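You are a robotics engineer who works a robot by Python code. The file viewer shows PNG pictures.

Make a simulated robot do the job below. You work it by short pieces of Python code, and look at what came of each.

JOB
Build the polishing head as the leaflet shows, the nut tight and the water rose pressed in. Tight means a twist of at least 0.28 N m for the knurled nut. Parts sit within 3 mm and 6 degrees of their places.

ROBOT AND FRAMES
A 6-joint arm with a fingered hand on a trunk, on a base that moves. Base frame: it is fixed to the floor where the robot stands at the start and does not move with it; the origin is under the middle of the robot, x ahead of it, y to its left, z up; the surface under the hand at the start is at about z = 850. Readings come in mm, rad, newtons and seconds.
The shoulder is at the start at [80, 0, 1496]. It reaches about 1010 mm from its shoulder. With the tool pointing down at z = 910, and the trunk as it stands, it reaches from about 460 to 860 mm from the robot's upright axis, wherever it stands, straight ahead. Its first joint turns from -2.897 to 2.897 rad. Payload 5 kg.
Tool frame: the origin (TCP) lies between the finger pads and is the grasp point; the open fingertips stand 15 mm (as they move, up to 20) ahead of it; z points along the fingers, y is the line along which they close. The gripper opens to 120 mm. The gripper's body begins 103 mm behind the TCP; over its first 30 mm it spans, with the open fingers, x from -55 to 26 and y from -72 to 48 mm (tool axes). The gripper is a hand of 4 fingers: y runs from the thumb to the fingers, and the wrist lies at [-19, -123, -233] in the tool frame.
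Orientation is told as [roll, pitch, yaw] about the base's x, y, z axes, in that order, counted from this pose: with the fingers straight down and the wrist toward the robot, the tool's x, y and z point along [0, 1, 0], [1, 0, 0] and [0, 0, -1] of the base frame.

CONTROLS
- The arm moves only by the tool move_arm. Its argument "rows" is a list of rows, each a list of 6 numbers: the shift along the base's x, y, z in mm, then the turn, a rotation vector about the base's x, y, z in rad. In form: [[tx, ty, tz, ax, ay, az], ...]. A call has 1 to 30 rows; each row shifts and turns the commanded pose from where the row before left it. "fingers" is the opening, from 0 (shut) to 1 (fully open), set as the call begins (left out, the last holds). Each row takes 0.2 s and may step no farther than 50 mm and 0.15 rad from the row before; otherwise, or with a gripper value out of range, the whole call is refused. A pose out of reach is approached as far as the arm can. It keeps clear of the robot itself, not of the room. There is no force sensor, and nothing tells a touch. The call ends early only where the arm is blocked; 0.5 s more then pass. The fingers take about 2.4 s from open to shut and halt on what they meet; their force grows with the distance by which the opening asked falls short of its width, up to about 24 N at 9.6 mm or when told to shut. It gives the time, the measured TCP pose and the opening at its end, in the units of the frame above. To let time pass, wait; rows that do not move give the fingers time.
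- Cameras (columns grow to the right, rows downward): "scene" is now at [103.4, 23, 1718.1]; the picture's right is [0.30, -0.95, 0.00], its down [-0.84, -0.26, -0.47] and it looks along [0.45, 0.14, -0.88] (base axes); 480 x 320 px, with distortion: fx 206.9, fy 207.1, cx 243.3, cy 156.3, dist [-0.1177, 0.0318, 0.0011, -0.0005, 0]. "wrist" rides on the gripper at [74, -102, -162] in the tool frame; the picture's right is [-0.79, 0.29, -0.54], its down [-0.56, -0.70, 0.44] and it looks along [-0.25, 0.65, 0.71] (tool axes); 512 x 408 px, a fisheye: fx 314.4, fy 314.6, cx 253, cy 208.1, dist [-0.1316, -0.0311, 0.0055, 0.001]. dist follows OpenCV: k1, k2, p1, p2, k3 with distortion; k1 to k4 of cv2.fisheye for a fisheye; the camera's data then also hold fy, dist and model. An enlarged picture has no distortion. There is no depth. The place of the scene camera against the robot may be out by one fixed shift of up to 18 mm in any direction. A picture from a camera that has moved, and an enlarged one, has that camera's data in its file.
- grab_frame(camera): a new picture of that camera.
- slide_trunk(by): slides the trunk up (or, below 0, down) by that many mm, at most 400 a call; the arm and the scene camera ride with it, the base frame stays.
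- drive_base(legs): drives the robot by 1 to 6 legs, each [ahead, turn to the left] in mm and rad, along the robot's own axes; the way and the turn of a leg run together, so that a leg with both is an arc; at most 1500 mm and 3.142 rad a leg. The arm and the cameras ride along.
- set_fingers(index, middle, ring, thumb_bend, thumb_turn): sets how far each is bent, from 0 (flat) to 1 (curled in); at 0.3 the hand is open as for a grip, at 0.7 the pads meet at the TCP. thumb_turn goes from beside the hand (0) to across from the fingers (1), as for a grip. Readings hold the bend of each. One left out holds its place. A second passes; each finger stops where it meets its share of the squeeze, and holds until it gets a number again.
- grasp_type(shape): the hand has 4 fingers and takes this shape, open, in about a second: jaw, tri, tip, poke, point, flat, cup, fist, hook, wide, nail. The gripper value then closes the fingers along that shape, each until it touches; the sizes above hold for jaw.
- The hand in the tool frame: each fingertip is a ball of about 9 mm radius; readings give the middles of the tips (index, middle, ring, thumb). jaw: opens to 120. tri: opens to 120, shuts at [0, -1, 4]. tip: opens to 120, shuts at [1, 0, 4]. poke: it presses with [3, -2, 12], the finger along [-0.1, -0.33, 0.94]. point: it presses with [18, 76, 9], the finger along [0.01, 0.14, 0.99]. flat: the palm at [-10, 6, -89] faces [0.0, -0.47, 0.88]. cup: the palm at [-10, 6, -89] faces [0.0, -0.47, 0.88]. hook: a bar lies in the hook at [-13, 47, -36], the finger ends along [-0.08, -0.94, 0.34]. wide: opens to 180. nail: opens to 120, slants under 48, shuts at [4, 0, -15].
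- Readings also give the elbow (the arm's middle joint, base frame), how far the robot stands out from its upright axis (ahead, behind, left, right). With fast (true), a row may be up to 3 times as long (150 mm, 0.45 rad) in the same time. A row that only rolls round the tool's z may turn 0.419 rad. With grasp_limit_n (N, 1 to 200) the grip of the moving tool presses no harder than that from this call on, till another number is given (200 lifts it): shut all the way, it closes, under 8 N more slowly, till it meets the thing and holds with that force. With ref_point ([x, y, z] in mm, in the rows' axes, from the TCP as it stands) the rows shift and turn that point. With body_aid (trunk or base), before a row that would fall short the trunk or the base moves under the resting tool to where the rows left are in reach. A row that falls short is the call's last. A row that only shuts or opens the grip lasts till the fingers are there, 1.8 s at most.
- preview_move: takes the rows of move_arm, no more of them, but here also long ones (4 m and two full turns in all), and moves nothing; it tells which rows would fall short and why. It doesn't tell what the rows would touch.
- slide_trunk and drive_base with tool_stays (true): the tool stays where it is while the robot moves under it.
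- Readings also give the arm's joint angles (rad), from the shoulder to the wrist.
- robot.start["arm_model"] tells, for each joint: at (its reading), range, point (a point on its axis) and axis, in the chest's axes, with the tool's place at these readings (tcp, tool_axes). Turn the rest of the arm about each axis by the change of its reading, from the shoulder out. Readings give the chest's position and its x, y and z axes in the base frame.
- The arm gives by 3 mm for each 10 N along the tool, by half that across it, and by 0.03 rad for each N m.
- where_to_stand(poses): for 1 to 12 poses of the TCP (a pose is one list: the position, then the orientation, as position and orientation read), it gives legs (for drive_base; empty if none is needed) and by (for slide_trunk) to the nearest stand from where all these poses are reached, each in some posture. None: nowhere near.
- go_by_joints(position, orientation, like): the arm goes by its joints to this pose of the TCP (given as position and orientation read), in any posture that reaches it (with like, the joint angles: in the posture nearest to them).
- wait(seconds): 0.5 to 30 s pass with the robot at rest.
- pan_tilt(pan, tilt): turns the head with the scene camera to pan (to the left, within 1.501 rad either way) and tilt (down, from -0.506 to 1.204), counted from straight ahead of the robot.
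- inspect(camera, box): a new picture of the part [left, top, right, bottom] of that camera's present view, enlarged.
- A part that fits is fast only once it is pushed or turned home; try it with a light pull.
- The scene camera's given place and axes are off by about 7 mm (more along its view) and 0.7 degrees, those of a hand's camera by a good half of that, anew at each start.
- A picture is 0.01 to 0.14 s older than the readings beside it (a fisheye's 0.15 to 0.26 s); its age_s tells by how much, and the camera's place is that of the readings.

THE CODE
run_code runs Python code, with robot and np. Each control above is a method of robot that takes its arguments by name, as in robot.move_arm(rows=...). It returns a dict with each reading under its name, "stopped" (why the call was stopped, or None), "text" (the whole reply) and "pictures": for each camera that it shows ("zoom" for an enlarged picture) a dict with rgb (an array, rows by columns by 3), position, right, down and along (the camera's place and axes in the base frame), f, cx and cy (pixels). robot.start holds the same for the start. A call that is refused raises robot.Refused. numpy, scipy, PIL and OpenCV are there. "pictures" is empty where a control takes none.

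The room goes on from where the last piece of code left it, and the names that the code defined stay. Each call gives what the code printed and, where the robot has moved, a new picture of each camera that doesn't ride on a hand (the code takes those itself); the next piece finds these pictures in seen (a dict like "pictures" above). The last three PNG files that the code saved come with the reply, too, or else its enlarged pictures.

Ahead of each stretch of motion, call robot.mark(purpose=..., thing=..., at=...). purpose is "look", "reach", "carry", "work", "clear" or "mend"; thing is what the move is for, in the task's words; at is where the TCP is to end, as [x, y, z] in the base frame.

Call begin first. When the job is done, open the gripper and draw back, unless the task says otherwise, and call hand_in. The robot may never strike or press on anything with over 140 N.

Request:
begin()

```text
The code runs in /workdir/runs/start0.
time: 0.0
position: [691.4, 182.6, 1095.8]
orientation: [-0.001, -0.001, 0.0]
finger_gap: 119.4
shape: jaw
bend: [0.3, 0.3, 0.3, 0.3, 0.97]
fingertips: [[7.9, 67.6, 4.7], [-13.5, 68.9, 5.2], [-36.0, 67.9, -0.2], [0.5, -68.7, 1.8]]
joint angles: [-0.323, 0.476, 0.0, 1.749, -0.192, -1.604, 0.255]
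elbow: [289.5, 70.2, 1150.7]
trunk travel left (down, up): [-775.0, 65.0]
robot x, y, heading: [-1.4, -1.0, -0.003]
stands out: [783.0, 296.0, 338.0, 338.0]
chest position: [0.2, 1.0, 1495.8]
chest axes: [[1.0, 0.0, -0.0001], [0.0, 1.0, -0.0001], [0.0001, 0.0001, 1.0]]
head pan, tilt: [0.304, 1.08]
at 0 s; pictures: scene
```

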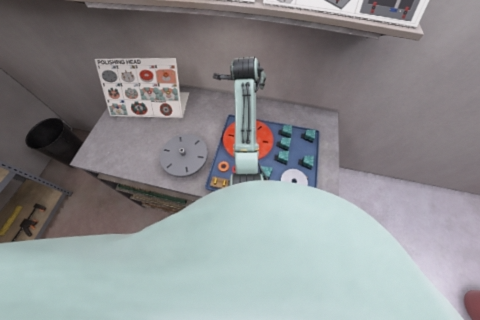

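```python
import numpy as np, cv2, json
from PIL import Image
print(robot.start.keys())
print(robot.start['arm_model'])
def save(p,name,scale=1):
    im=Image.fromarray(p['rgb'])
    if scale!=1: im=im.resize((int(im.width*scale),int(im.height*scale)),Image.LANCZOS)
    im.save(name)
r=robot.inspect(camera='scene',box=[90,50,190,125])
p=r['pictures']['zoom']; print({k:(v if k!='rgb' else v.shape) for k,v in p.items()})
save(p,'a.png')
r=robot.inspect(camera='scene',box=[150,105,330,215])
p=r['pictures']['zoom']; save(p,'b.png')
r=robot.grab_frame(camera='wrist')
p=r['pictures']['wrist']; print({k:(v if k!='rgb' else v.shape) for k,v in p.items()})
save(p,'c.png',2)
```

```text
dict_keys(['stopped', 'text', 'time', 'position', 'orientation', 'finger_gap', 'shape', 'bend', 'fingertips', 'joint angles', 'elbow', 'trunk travel left (down, up)', 'robot x, y, heading', 'stands out', 'chest position', 'chest axes', 'head pan, tilt', 'pictures', 'arm_model'])
{'at': [-0.32219, 0.47665, 0.0, 1.74847, -0.19164, -1.60396, 0.25412], 'range': [[-2.86234, 2.86234], [-1.15192, 2.16421], [0.0, 0.0], [0.03491, 2.56563], [-2.86234, 2.86234], [-2.00713, 2.00713], [-3.00197, 3.00197]], 'point': [[79.8, -0.1, 105.1], [79.9, -0.1, 0.1], [133.0, 17.7, -108.4], [289.7, 70.0, -343.9], [393.9, 104.7, -308.4], [567.8, 162.8, -167.7], [609.9, 162.8, -223.6]], 'axis': [[0.0001, 0.0001, -1.0], [0.3167, -0.9485, 0.0], [0.0, 0.0, 0.0], [0.3167, -0.9485, 0.0], [0.7525, 0.2512, 0.6087], [0.2009, -0.9679, 0.1511], [0.6019, 0.0003, -0.7986]], 'slides': [False, False, False, False, False, False, False], 'tcp': [690.8, 182.3, -400.7], 'tool_axes': [[-0.0001, 1.0, 0.0003], [1.0, 0.0001, 0.0001], [0.0001, 0.0003, -1.0]]}
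{'position': array([ 103.4,   23. , 1718.1]), 'right': array([ 0.2988, -0.9543,  0.    ]), 'down': array([-0.8419, -0.2636, -0.4709]), 'along': array([ 0.4494,  0.1407, -0.8822]), 'f': 782.0, 'cx': 658.1, 'cy': 439.3, 'age_s': 0.123, 'rgb': (320, 480, 3)}
{'position': array([ 589.5,  256.1, 1256.6]), 'right': array([ 0.2889, -0.7899,  0.541 ]), 'down': array([-0.7013, -0.5592, -0.4421]), 'along': array([ 0.6517, -0.2516, -0.7155]), 'f': 314.4, 'cx': 253.0, 'cy': 208.1, 'fy': 314.6, 'dist': array([-0.1316, -0.0311,  0.0055,  0.001 ]), 'model': 'fisheye', 'age_s': 0.203, 'rgb': (408, 512, 3)}
at 0 s; pictures: a.png, b.png, c.png
```

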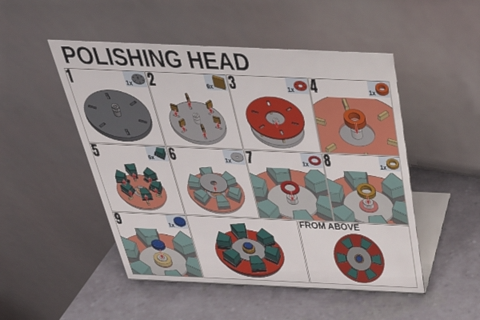

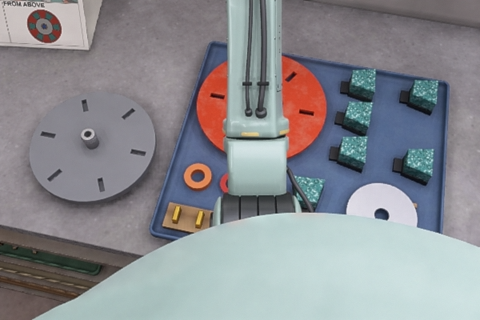

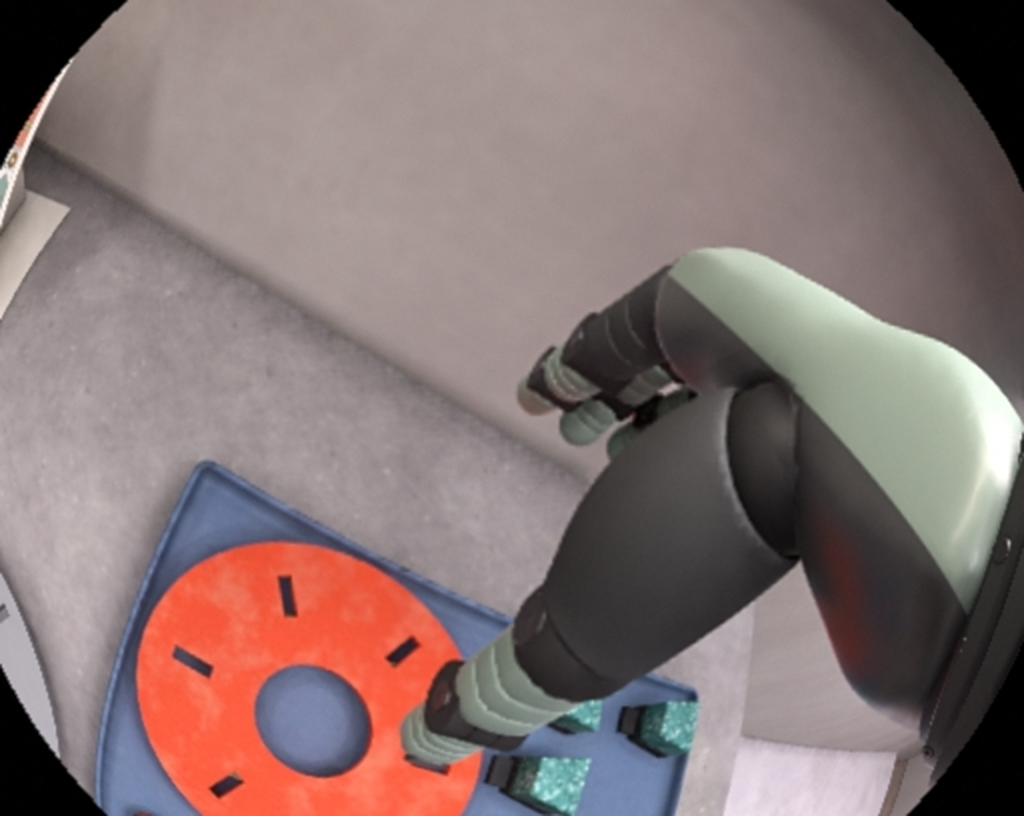

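```python
def zoom(box,name=None,cam='scene',scale=2):
    r=robot.inspect(camera=cam,box=box)
    p=r['pictures']['zoom']
    if name: save(p,name,scale)
    return p
zoom([98,62,146,94],'a.png',scale=2.5)
zoom([134,62,182,94],'b.png',scale=2.5)
zoom([102,84,150,116],'c.png',scale=2.5)
```

```text
at 0 s; pictures: a.png, b.png, c.png
```

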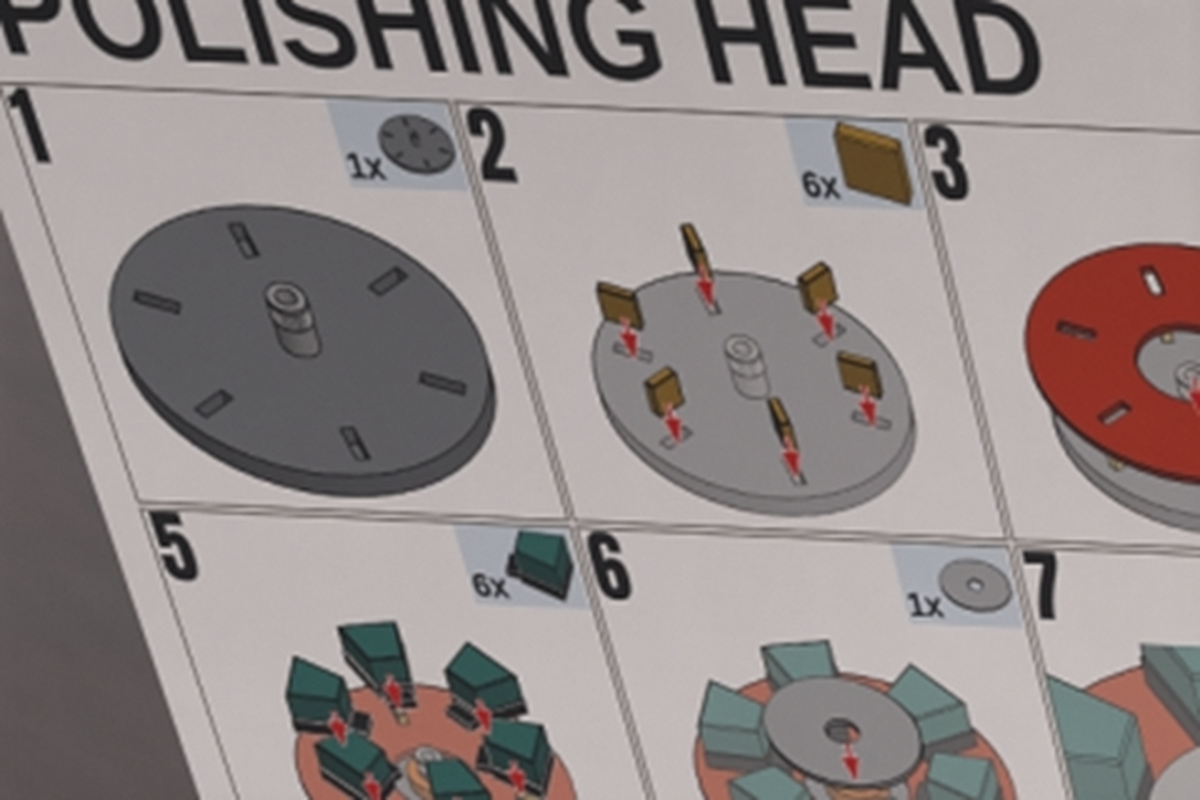

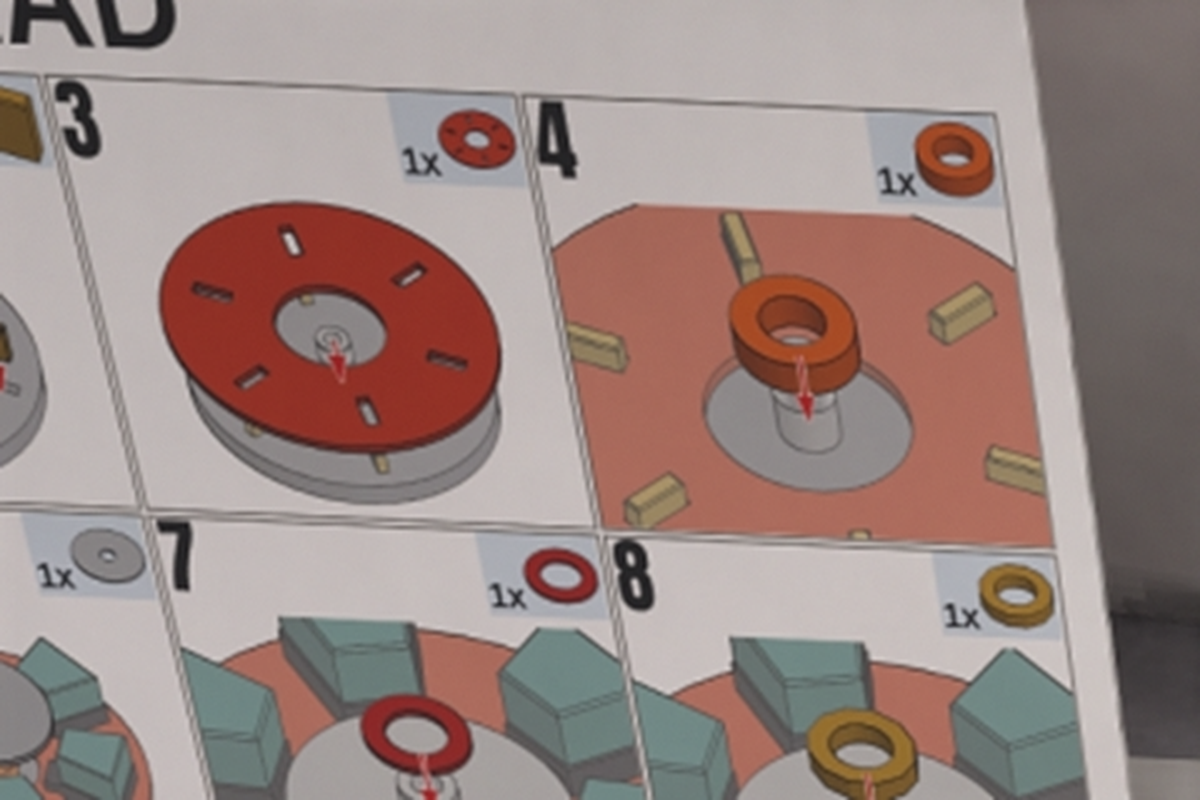

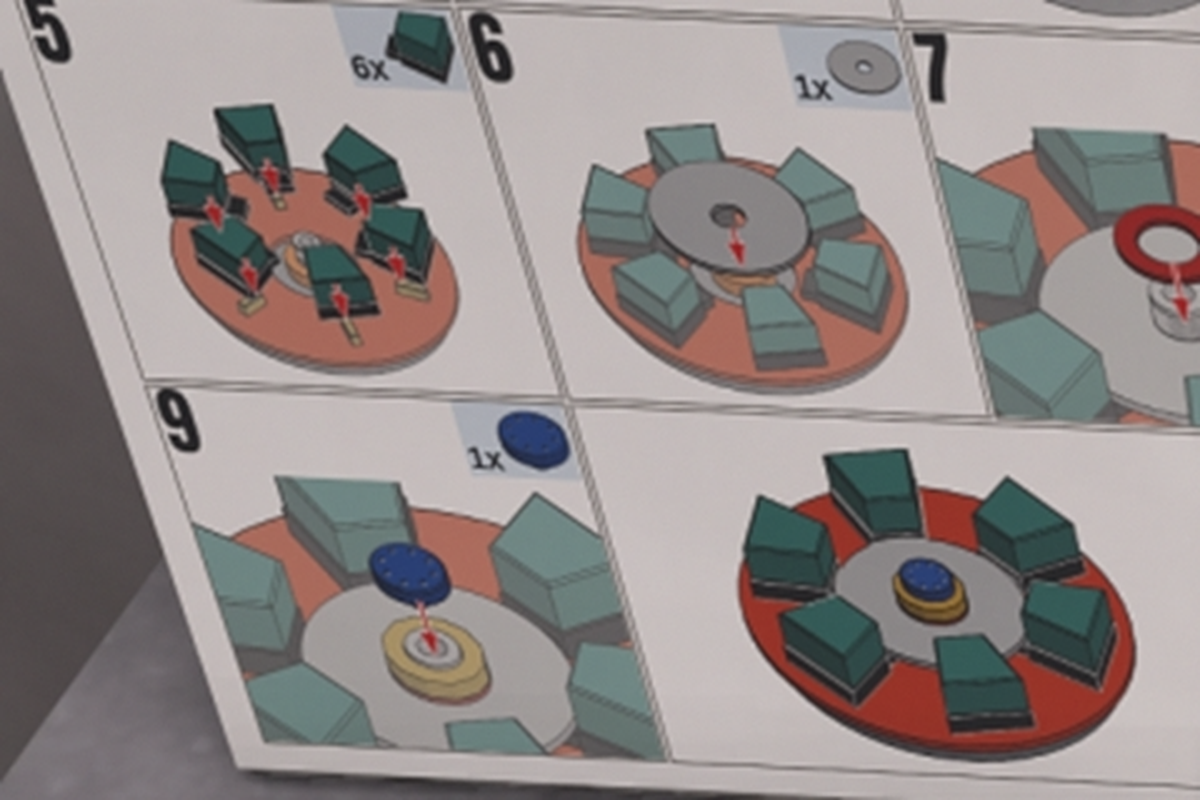

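```python
zoom([136,84,184,116],'a.png',scale=2.5)
zoom([150,130,225,180],'b.png',scale=2.5)
zoom([195,150,270,200],'c.png',scale=2.5)
```

```text
at 0 s; pictures: a.png, b.png, c.png
```

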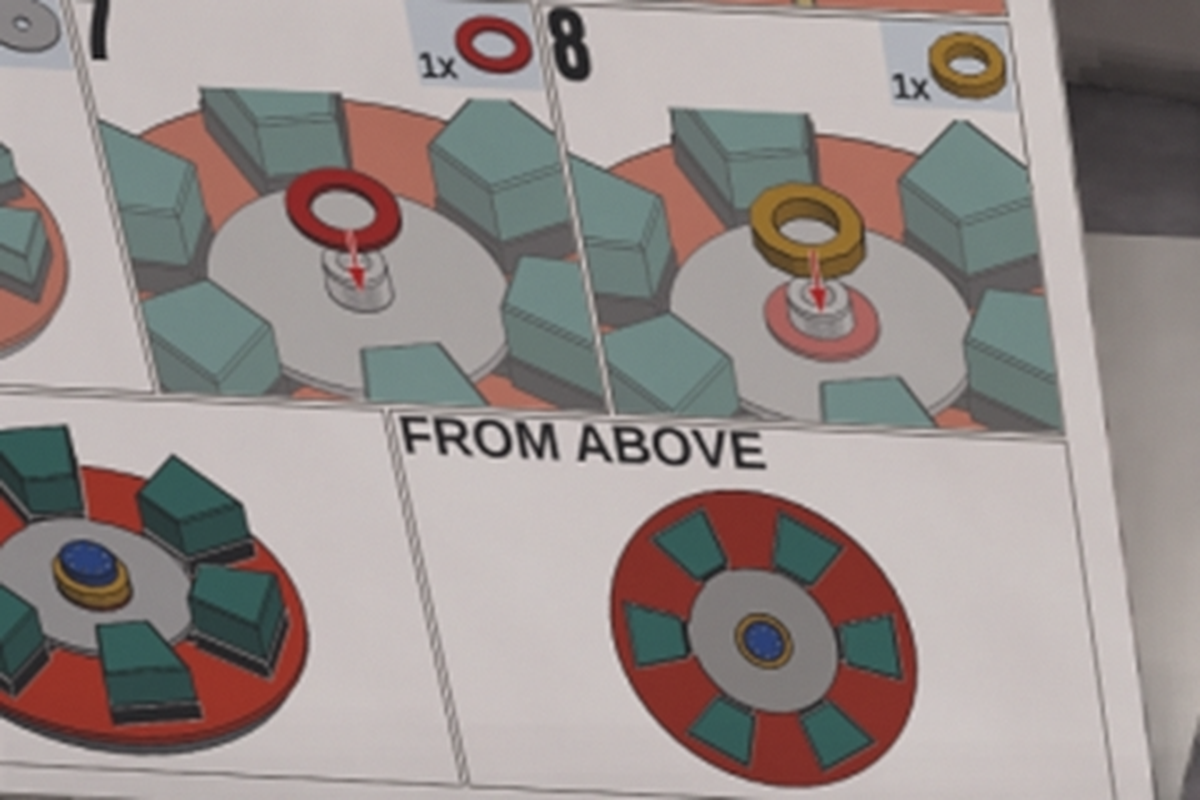

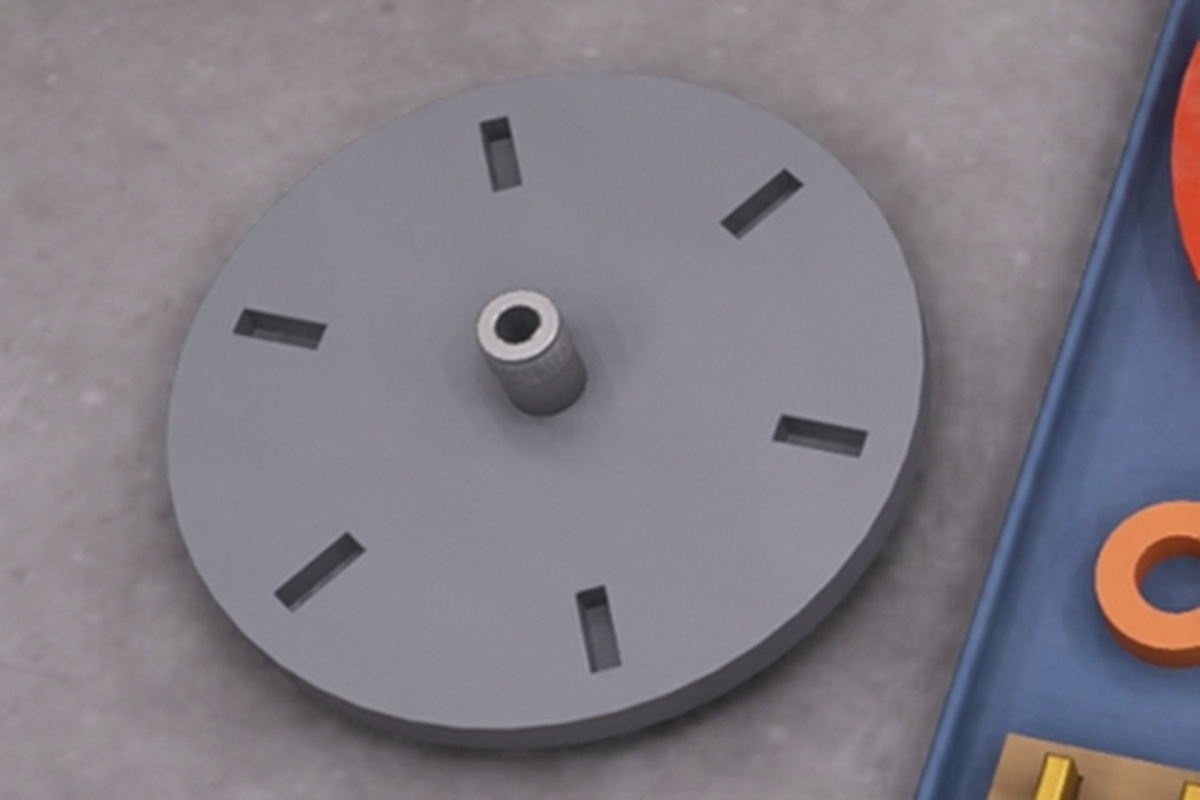

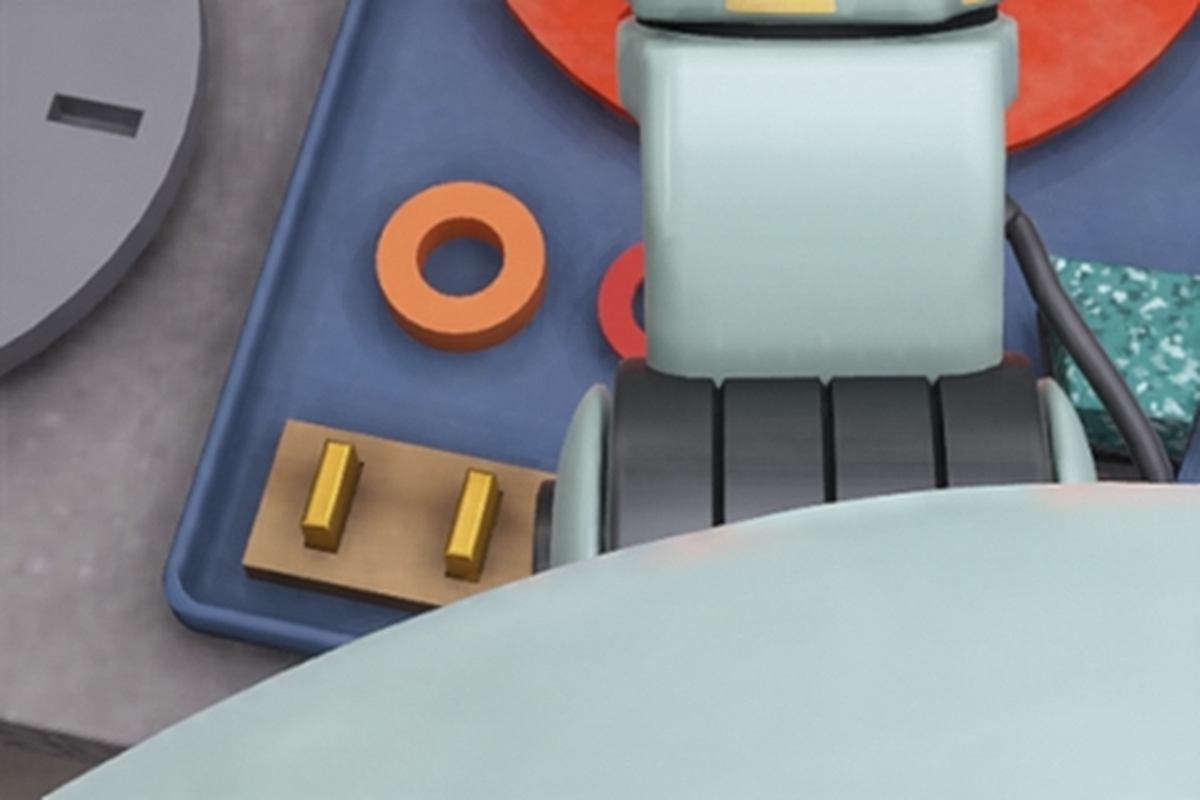

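```python
from scipy.spatial.transform import Rotation as Rot
np.set_printoptions(precision=2,suppress=True,linewidth=150)
def ray(p,u,v):
    if 'dist' in p and p.get('dist') is not None:
        K=np.array([[p['f'],0,p['cx']],[0,p.get('fy',p['f']),p['cy']],[0,0,1.]])
        pt=np.array([[[u,v]]],float)
        if p.get('model')=='fisheye': n=cv2.fisheye.undistortPoints(pt,K,np.array(p['dist'],float))[0,0]
        else: n=cv2.undistortPoints(pt,K,np.array(p['dist'],float))[0,0]
        x,y=n
    else:
        x=(u-p['cx'])/p['f']; y=(v-p['cy'])/p.get('fy',p['f'])
    d=x*np.array(p['right'])+y*np.array(p['down'])+np.array(p['along'])
    return np.array(p['position'],float),d/np.linalg.norm(d)
def onz(p,u,v,z):
    o,d=ray(p,u,v); return o+d*(z-o[2])/d[2]
def proj(p,P):
    P=np.atleast_2d(P)-np.array(p['position'])
    c=np.stack([P@p['right'],P@p['down'],P@p['along']],1)
    if 'dist' in p and p.get('dist') is not None:
        K=np.array([[p['f'],0,p['cx']],[0,p.get('fy',p['f']),p['cy']],[0,0,1.]])
        if p.get('model')=='fisheye': return cv2.fisheye.projectPoints(c[None],np.zeros(3),np.zeros(3),K,np.array(p['dist'],float))[0][0]
        return cv2.projectPoints(c,np.zeros(3),np.zeros(3),K,np.array(p['dist'],float))[0][:,0]
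    return np.stack([p['cx']+p['f']*c[:,0]/c[:,2],p['cy']+p.get('fy',p['f'])*c[:,1]/c[:,2]],1)
def ortho(p,x0,x1,y0,y1,z,res=0.25,name=None,grid=10):
    # top view: up = +x, left = +y
    xs=np.arange(x1,x0,-res); ys=np.arange(y1,y0,-res)
    X,Y=np.meshgrid(xs,ys,indexing='ij')
    uv=proj(p,np.stack([X.ravel(),Y.ravel(),np.full(X.size,z)],1)).reshape(X.shape+(2,)).astype(np.float32)
    im=cv2.remap(p['rgb'],uv[...,0],uv[...,1],cv2.INTER_CUBIC)
    raw=im.copy()
    if grid:
        for x in np.arange(np.ceil(x0/grid)*grid,x1,grid):
            r_=int(round((x1-x)/res)); cv2.line(im,(0,r_),(8,r_),(255,255,0),1)
            cv2.putText(im,'%d'%x,(10,r_+4),cv2.FONT_HERSHEY_SIMPLEX,0.4,(255,255,0),1)
        for y in np.arange(np.ceil(y0/grid)*grid,y1,grid):
            c_=int(round((y1-y)/res)); cv2.line(im,(c_,0),(c_,8),(255,255,0),1)
            cv2.putText(im,'%d'%y,(c_-12,20),cv2.FONT_HERSHEY_SIMPLEX,0.4,(255,255,0),1)
        for x in np.arange(np.ceil(x0/grid)*grid,x1,grid):
            for y in np.arange(np.ceil(y0/grid)*grid,y1,grid):
                cv2.circle(im,(int(round((y1-y)/res)),int(round((x1-x)/res))),1,(255,255,0),-1)
    if name: Image.fromarray(im).save(name)
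    return raw
p0=zoom([150,105,330,215])
ortho(p0,330,830,-180,600,850,res=0.6,name='a.png',grid=50)
pp0=zoom([150,130,225,180])
ortho(pp0,380,620,300,560,865,res=0.25,name='b.png',grid=20)
zoom([262,115,342,168],'c.png',scale=2.5)
```

```text
at 0 s; pictures: a.png, b.png, c.png
```

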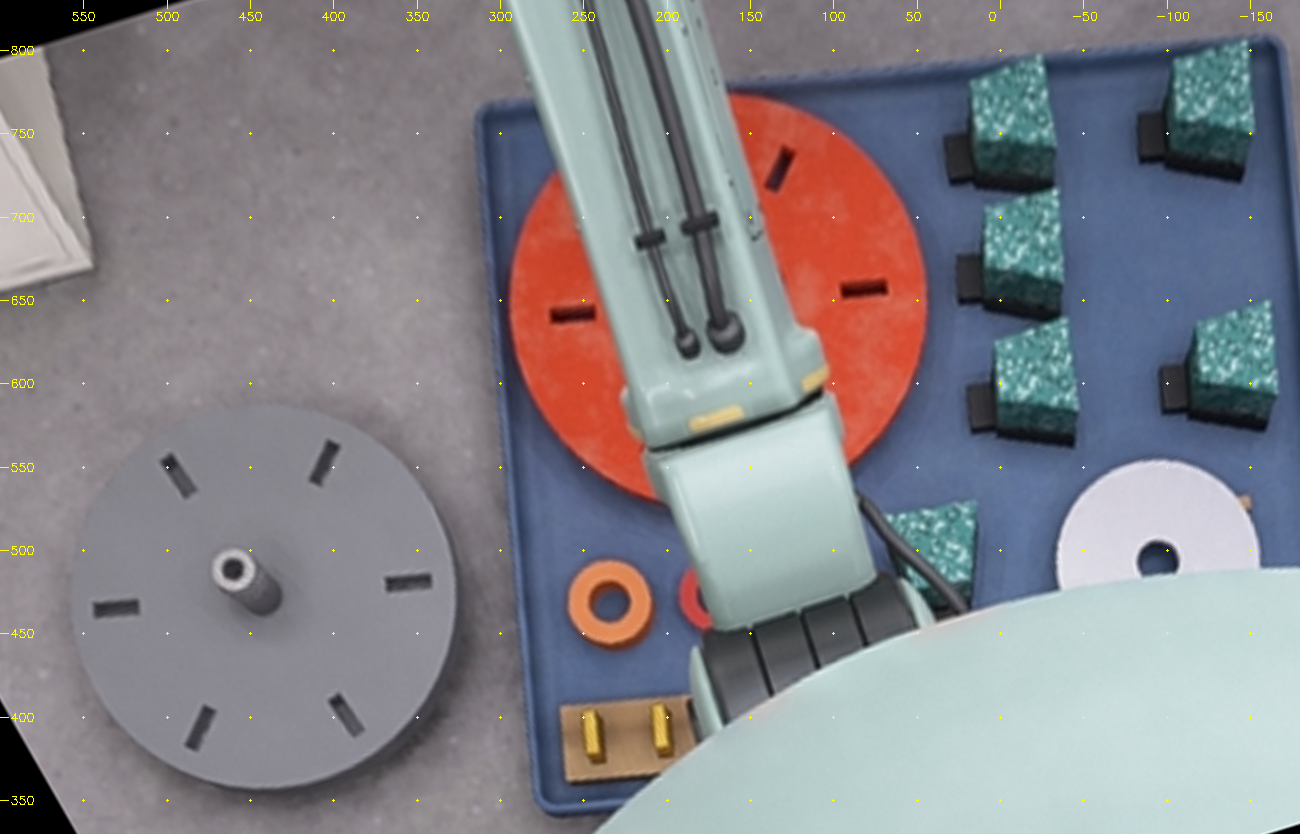

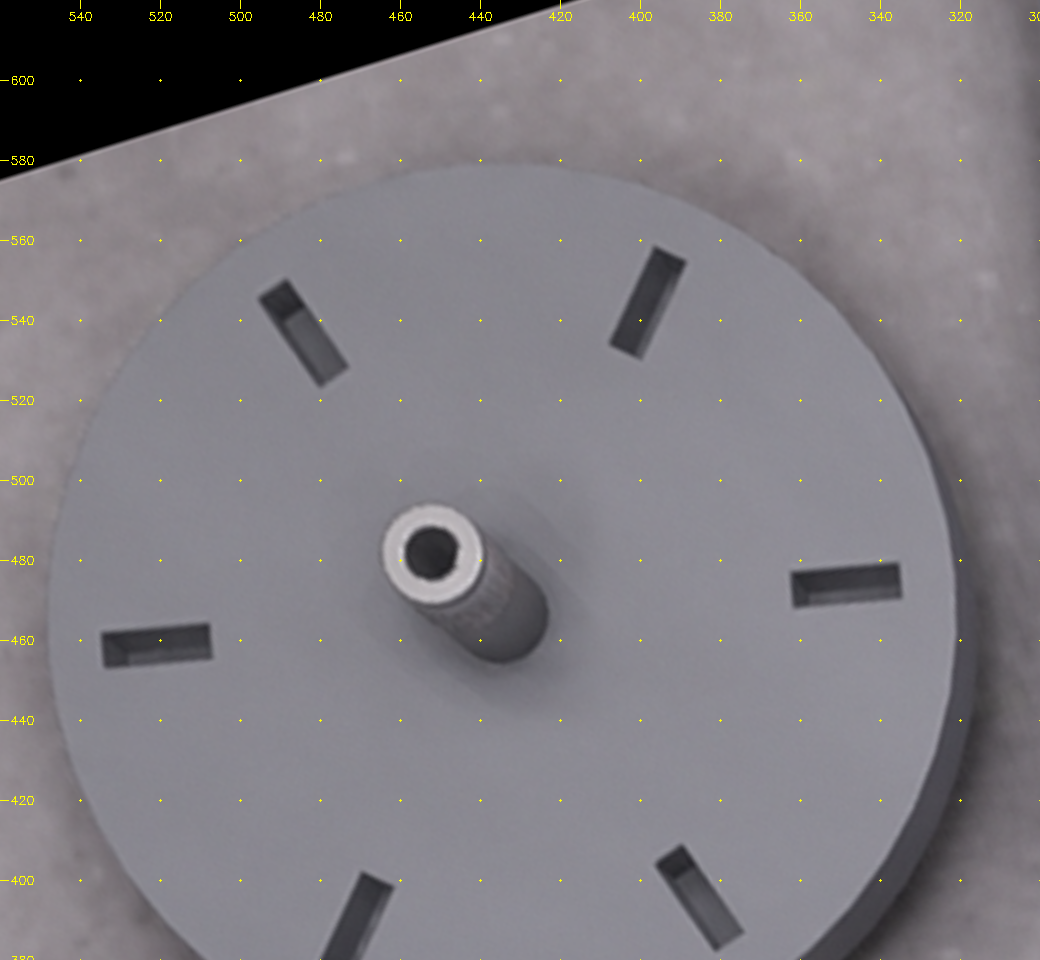

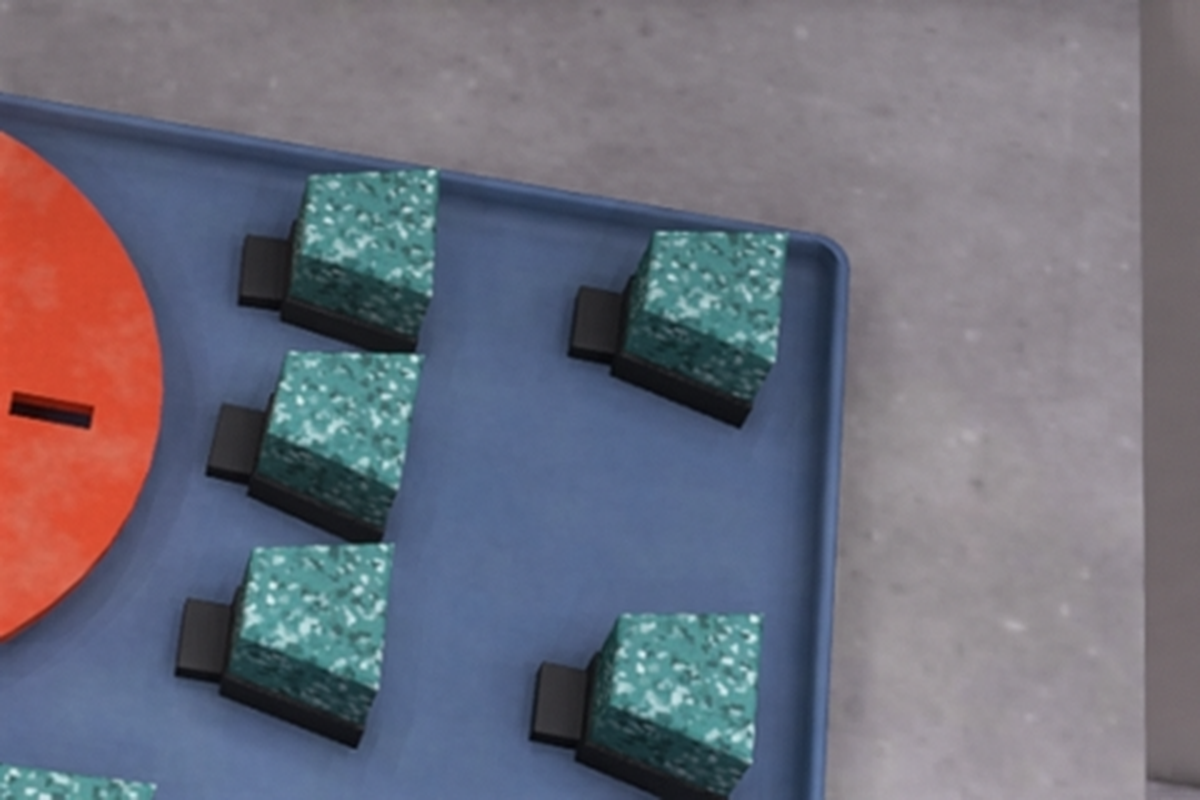

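```python
from scipy.optimize import least_squares
AM=robot.start['arm_model']
q0=np.array(AM['at']); PT=np.array(AM['point']); AX=np.array(AM['axis']); RG=np.array(AM['range'])
R00=np.array([[0,1,0],[1,0,0],[0,0,-1.]]).T
def Rof(o): return Rot.from_euler('xyz',o).as_matrix()@R00
def oof(R): return Rot.from_matrix(R@R00.T).as_euler('xyz')
def fk(q):
    R=np.eye(3); t=np.zeros(3); pts=[]
    for i in range(7):
        pts.append(R@PT[i]+t)
        if i==2: continue
        Ri=Rot.from_rotvec(AX[i]/np.linalg.norm(AX[i])*(q[i]-q0[i])).as_matrix()
        t=t+R@(PT[i]-Ri@PT[i]); R=R@Ri
    return R@np.array(AM['tcp'])+t, R@np.array(AM['tool_axes']).T, pts
idx=[0,1,3,4,5,6]
def ik(P,R,chest,head=0,qi=None):
    Rc=Rot.from_euler('z',head).as_matrix()
    Pl=Rc.T@(np.array(P)-np.array(chest)); Rl=Rc.T@R
    q=(q0 if qi is None else qi).copy()
    def f(x):
        q[idx]=x; p,r,_=fk(q)
        return np.r_[p-Pl,300*Rot.from_matrix(r@Rl.T).as_rotvec()]
    s=least_squares(f,np.clip(q[idx],RG[idx,0]+1e-3,RG[idx,1]-1e-3),bounds=(RG[idx,0],RG[idx,1]))
    q[idx]=s.x
    return q,np.linalg.norm(s.fun)
def yawrange(P,chest,head=0):
    b=np.degrees(np.arctan2(P[1]-chest[1],P[0]-chest[0]-80)); out=[]
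    for sg in (-1,1):
        q=None; last=None
        for d in range(0,200,10):
            q,e=ik(P,Rof([0,0,np.radians(b+sg*d)]),chest,head,q)
            if e>0.5: break
            last=b+sg*d
        out.append(None if last is None else round(last))
    return out
for ch in ([-80,0,1496],[-110,0,1496],[-110,0,1440]):
    print(ch)
    for n,P in dict(key6=[405,35,885],key1=[388,245,885],plate=[466,435,900],plate_hi=[466,435,960],shoeFar=[750,-122,880],shoeFarHi=[750,-122,950],nut=[400,-100,870]).items():
        print('  ',n,yawrange(np.array(P,float),ch))
poses=[[405,35,880,0,0,0.08],[388,245,880,0,0,0.08],[460,520,885,0,0,1.65],[545,395,885,0,0,-0.45],[400,-100,870,0,0,0],[750,-122,885,0,0,-1.5],[740,-5,885,0,0,-1.5],[600,-135,885,0,0,1.65]]
print(robot.where_to_stand(poses=poses)['text'])
print(robot.where_to_stand(poses=poses[:5])['text'])
```

```text
[-80, 0, 1496]
   key6 [-95, 105]
   key1 [-68, 152]
   plate [-57, 123]
   plate_hi [-67, 133]
   shoeFar [-39, 1]
   shoeFarHi [-59, 21]
   nut [-114, 96]
[-110, 0, 1496]
   key6 [-95, 115]
   key1 [-80, 160]
   plate [-49, 111]
   plate_hi [-59, 121]
   shoeFar [None, None]
   shoeFarHi [-39, 1]
   nut [-123, 107]
[-110, 0, 1440]
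   key6 [-85, 95]
   key1 [-60, 130]
   plate [-59, 121]
   plate_hi [-69, 131]
   shoeFar [-39, 1]
   shoeFarHi [-59, 21]
   nut [-103, 87]
legs: None
by: None
legs: [[0.0, -0.785], [-106.1, 0.0], [0.0, 0.785]]
by: -200.0
at 0 s; pictures: scene
```

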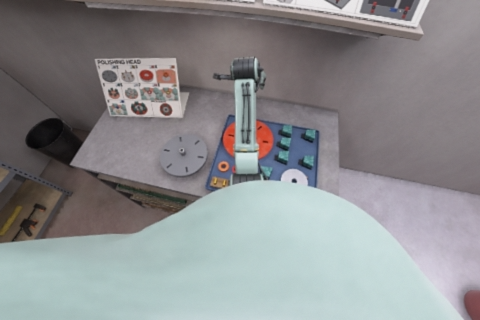

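```python
import pickle,os
LOG=[]
state=dict(r=robot.start)
cmdP=np.array([691.1,182.45,1095.6]); cmdR=Rof([0,0,0])
def keep(p,tag,cam):
    r=state['r']
    p=dict(p); p['tag']=tag; p['cam']=cam
    p['tcp']=np.array(r['position'],float); p['ori']=np.array(r['orientation'],float); p['q']=np.array(r['joint angles']); p['tips']=np.array(r['fingertips']); p['t']=r['time']
    p['cmdP']=cmdP.copy(); p['cmdR']=cmdR.copy(); p['chest']=np.array(r['chest position']); p['head']=np.array(r['head pan, tilt'])
    LOG.append(p); p['i']=len(LOG)-1
    return p
def wz(box,tag,name=None,scale=2):
    r=robot.inspect(camera='wrist',box=[float(b) for b in box]); p=keep(r['pictures']['zoom'],tag,'wrist')
    if name: save(p,name,scale)
    return p
def sz(box,tag,name=None,scale=2):
    r=robot.inspect(camera='scene',box=[float(b) for b in box]); p=keep(r['pictures']['zoom'],tag,'scene')
    if name: save(p,name,scale)
    return p
def wf(tag,name=None,scale=2):
    r=robot.grab_frame(camera='wrist'); p=keep(r['pictures']['wrist'],tag,'wrist')
    if name: save(p,name,scale)
    return p
def sf(tag,name=None,scale=2):
    r=robot.grab_frame(camera='scene'); p=keep(r['pictures']['scene'],tag,'scene')
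    if name: save(p,name,scale)
    return p
def show(r):
    print('t',r['time'],'stopped',r['stopped'],'pos',r['position'],'ori',r['orientation'],'gap',r['finger_gap'])
    print('  cmd',cmdP,np.round(oof(cmdR),3),'err',np.array(r['position'])-cmdP,np.round(Rot.from_matrix(Rof(r['orientation'])@cmdR.T).as_rotvec()*1000),'tips',r['fingertips'],'chest',r['chest position'])
def mkrows(way,step=40,astep=0.13,ease=True,P0=None,R0=None):
    # way: list of (P,R); polyline with rounded corners, eased at both ends
    Ps=[cmdP if P0 is None else P0]+[np.array(w[0],float) for w in way]; Rs=[cmdR if R0 is None else R0]+[w[1] for w in way]
    L=[max(np.linalg.norm(Ps[i+1]-Ps[i])/step,np.linalg.norm(Rot.from_matrix(Rs[i+1]@Rs[i].T).as_rotvec())/astep,1e-6) for i in range(len(way))]
    S=np.r_[0,np.cumsum(L)]; T=S[-1]
    if ease and T>1.5:
        n=int(np.ceil(T+1.2)); w=np.ones(n); w[0]=0.5; w[-1]=0.3
    else:
        n=max(1,int(np.ceil(T-1e-6))); w=np.ones(n)
    s=np.cumsum(w)/w.sum()*T
    rows=[]; P=Ps[0]; R=Rs[0]
    for x in s:
        i=min(np.searchsorted(S,x-1e-9)-1,len(way)-1); i=max(i,0); f=(x-S[i])/L[i]
        Pn=Ps[i]+f*(Ps[i+1]-Ps[i]); Rn=Rot.from_rotvec(f*Rot.from_matrix(Rs[i+1]@Rs[i].T).as_rotvec()).as_matrix()@Rs[i]
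        rows.append([float(v) for v in np.r_[Pn-P,Rot.from_matrix(Rn@R.T).as_rotvec()]]); P=Pn;R=Rn
    return rows
def dorows(rows,quiet=False,**kw):
    global cmdP,cmdR
    for k in range(0,len(rows),30):
        r=robot.move_arm(rows=rows[k:k+30],**kw)
        for w in rows[k:k+30]:
            cmdP=cmdP+np.array(w[:3]); cmdR=Rot.from_rotvec(w[3:]).as_matrix()@cmdR
        state['r']=r
        if r['stopped']: print('STOPPED',r['text']); break
    if not quiet: show(r)
    return r
def go(way,step=40,astep=0.13,ease=True,**kw):
    return dorows(mkrows(way,step,astep,ease),**kw)
def Y(deg): return Rof([0,0,np.radians(deg)])
def prev(way,**kw):
    print(robot.preview_move(rows=mkrows(way,**kw))['text'])
s_all=sf('s0')
s_plate=sz([153,131,216,180],'s0_plate')
s_rack=sz([200,155,260,195],'s0_rack')
s_mat=sz([215,115,285,162],'s0_mat')
s_sh=sz([265,118,325,178],'s0_shoes','b.png')
w0=wf('w0')
w0m=wz([55,255,255,408],'w0_mat','a.png')
print(w0m['f'],w0m['cx'],w0m['cy'],w0m['rgb'].shape,w0m['along'],w0['along'],s_sh['rgb'].shape)
prev([([520,215,1030],Y(50)),([390,240,940],Y(94.5)),([390,240,880],Y(94.5)),([405,35,880],Y(94.5))])
```

```text
351.6 508.9 -27.6 (512, 512, 3) [ 0.65 -0.25 -0.72] [ 0.65 -0.25 -0.72] (320, 480, 3)
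every row is in reach
fingertips at the last pose, as now bent (base frame): [[391.0, 102.0, 876.0], [413.0, 105.0, 875.0], [435.0, 106.0, 880.0], [410.0, -34.0, 878.0]]
at 0 s; pictures: scene, b.png, a.png
```

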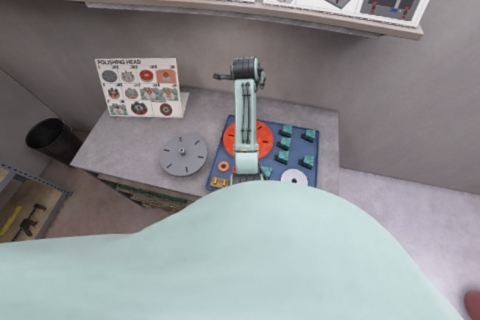

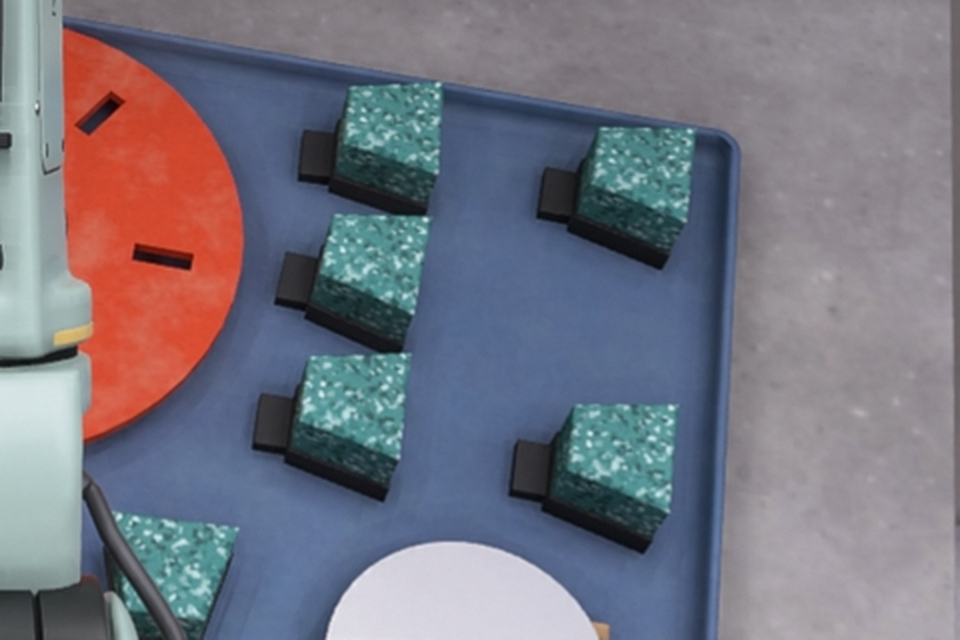

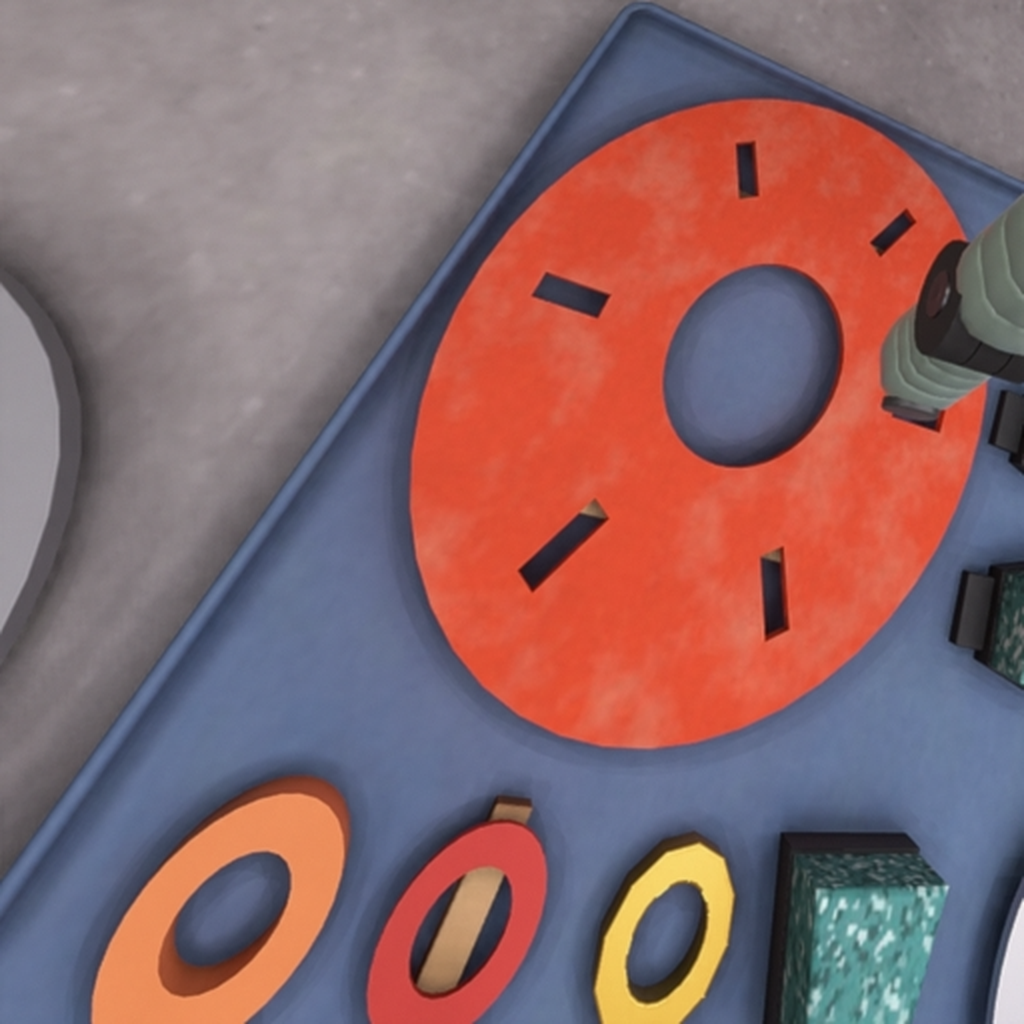

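```python
robot.mark(purpose='reach',thing='first key',at=[388,240,880])
r=robot.grasp_type(shape='tip'); state['r']=r; show(r); print(r['bend'])
r=go([([470,215,1000],Y(62))],fingers=0.17)
print(r['bend'])
w1=wf('w1','a.png')
sz([150,105,330,215],'s1','b.png')
```

```text
t 0.9 stopped None pos [691.2, 182.6, 1096.0] ori [-0.001, -0.001, 0.0] gap 115.8
  cmd [ 691.1   182.45 1095.6 ] [0. 0. 0.] err [0.1  0.15 0.4 ] [-1. -1. -0.] tips [[-0.3, 63.8, 5.4], [-12.4, -4.3, -50.6], [-32.4, -7.3, -62.4], [-0.1, -70.4, 0.9]] chest [0.1, 1.0, 1495.8]
[0.32, 0.9, 0.94, 0.3, 0.97]
t 3.4 stopped None pos [470.1, 216.1, 998.6] ori [0.0, 0.003, 1.085] gap 18.3
  cmd [ 470.  215. 1000.] [0.   0.   1.08] err [ 0.1  1.1 -1.4] [-3.  1.  3.] tips [[1.3, 18.6, 5.3], [-11.0, -3.9, -55.1], [-32.7, -7.8, -64.6], [-0.2, -19.9, 3.8]] chest [0.3, 1.0, 1495.8]
[0.63, 0.93, 0.95, 0.64, 1.0]
at 3 s; pictures: scene, a.png, b.png
```

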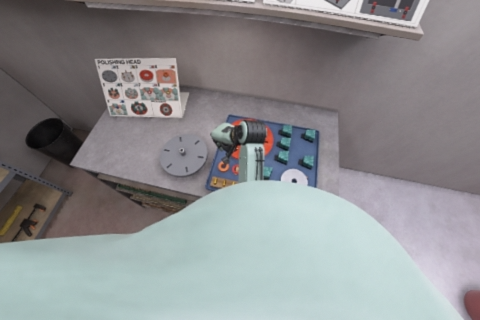

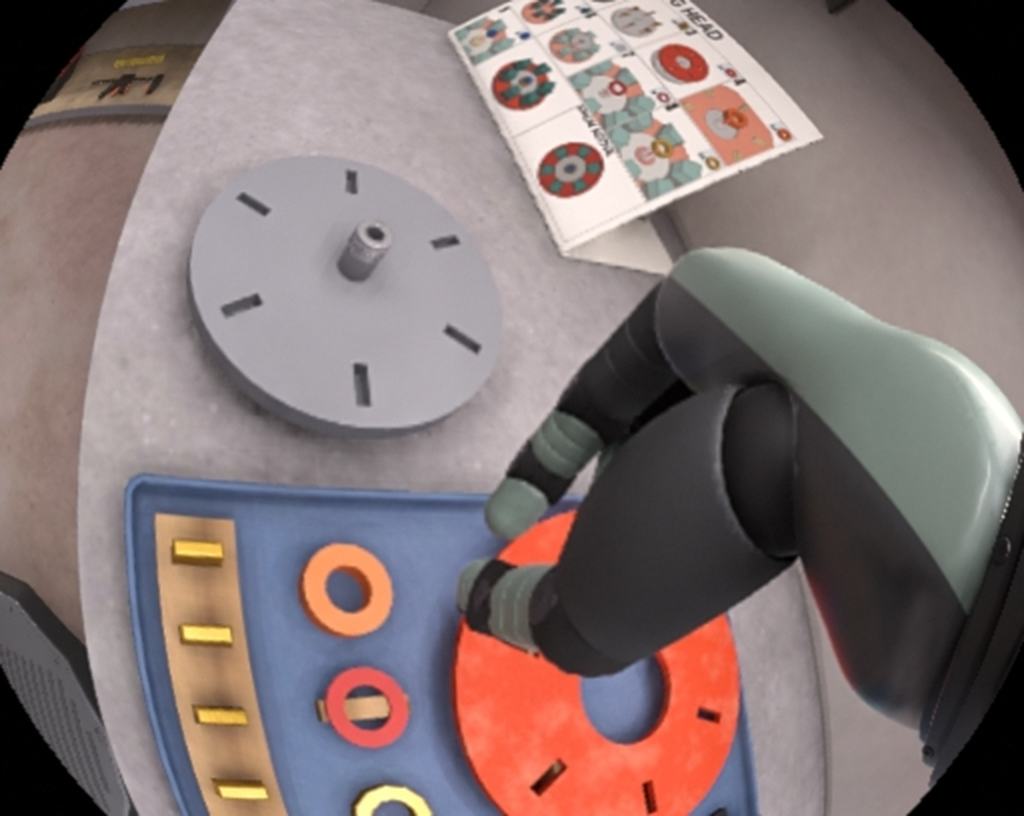

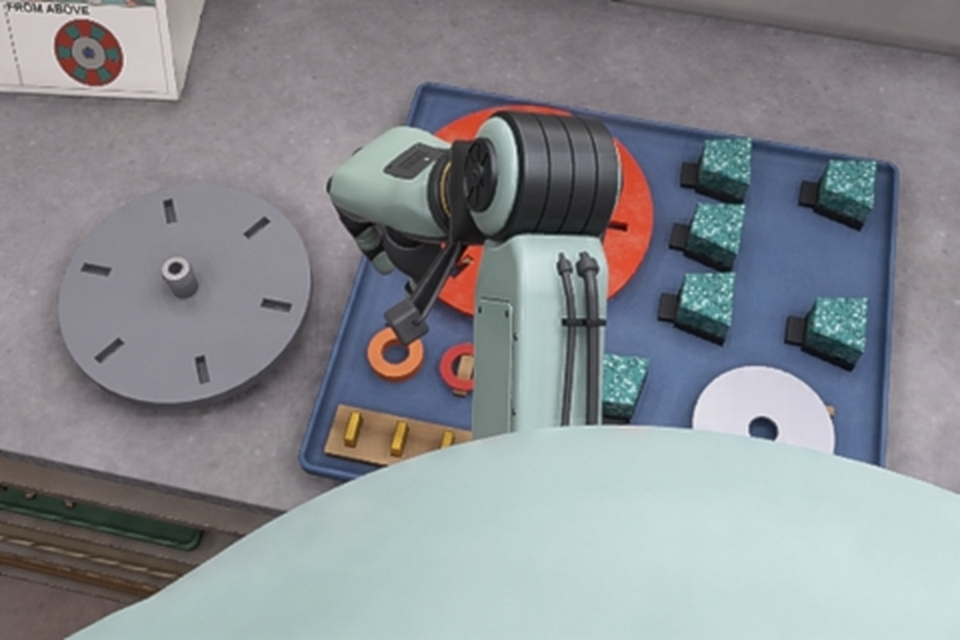

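```python
w1p=wz([90,70,255,225],'w1_plate','a.png')
w1k=wz([70,250,150,330],'w1_keys','b.png')
w1f=wz([215,228,295,318],'w1_tips','c.png')
w1r=wz([140,265,215,380],'w1_rings')
w1k2=wz([80,330,155,405],'w1_keys2')
w1l=wz([265,62,305,106],'w1_leaf')
w1l2=wz([243,24,283,60],'w1_leaf2')
w1s=wz([160,102,205,147],'w1_spindle')
for p in (w1p,w1k,w1f): print(p['f'],p['cx'],p['cy'],p['rgb'].shape,p['position'])
```

```text
729.6 506.5 447.7 (512, 512, 3) [ 358.4  162.2 1161.3]
1134.2 907.0 -126.4 (512, 512, 3) [ 358.4  162.2 1161.3]
1643.0 244.4 -104.0 (512, 512, 3) [ 358.4  162.2 1161.3]
at 3 s; pictures: a.png, b.png, c.png
```

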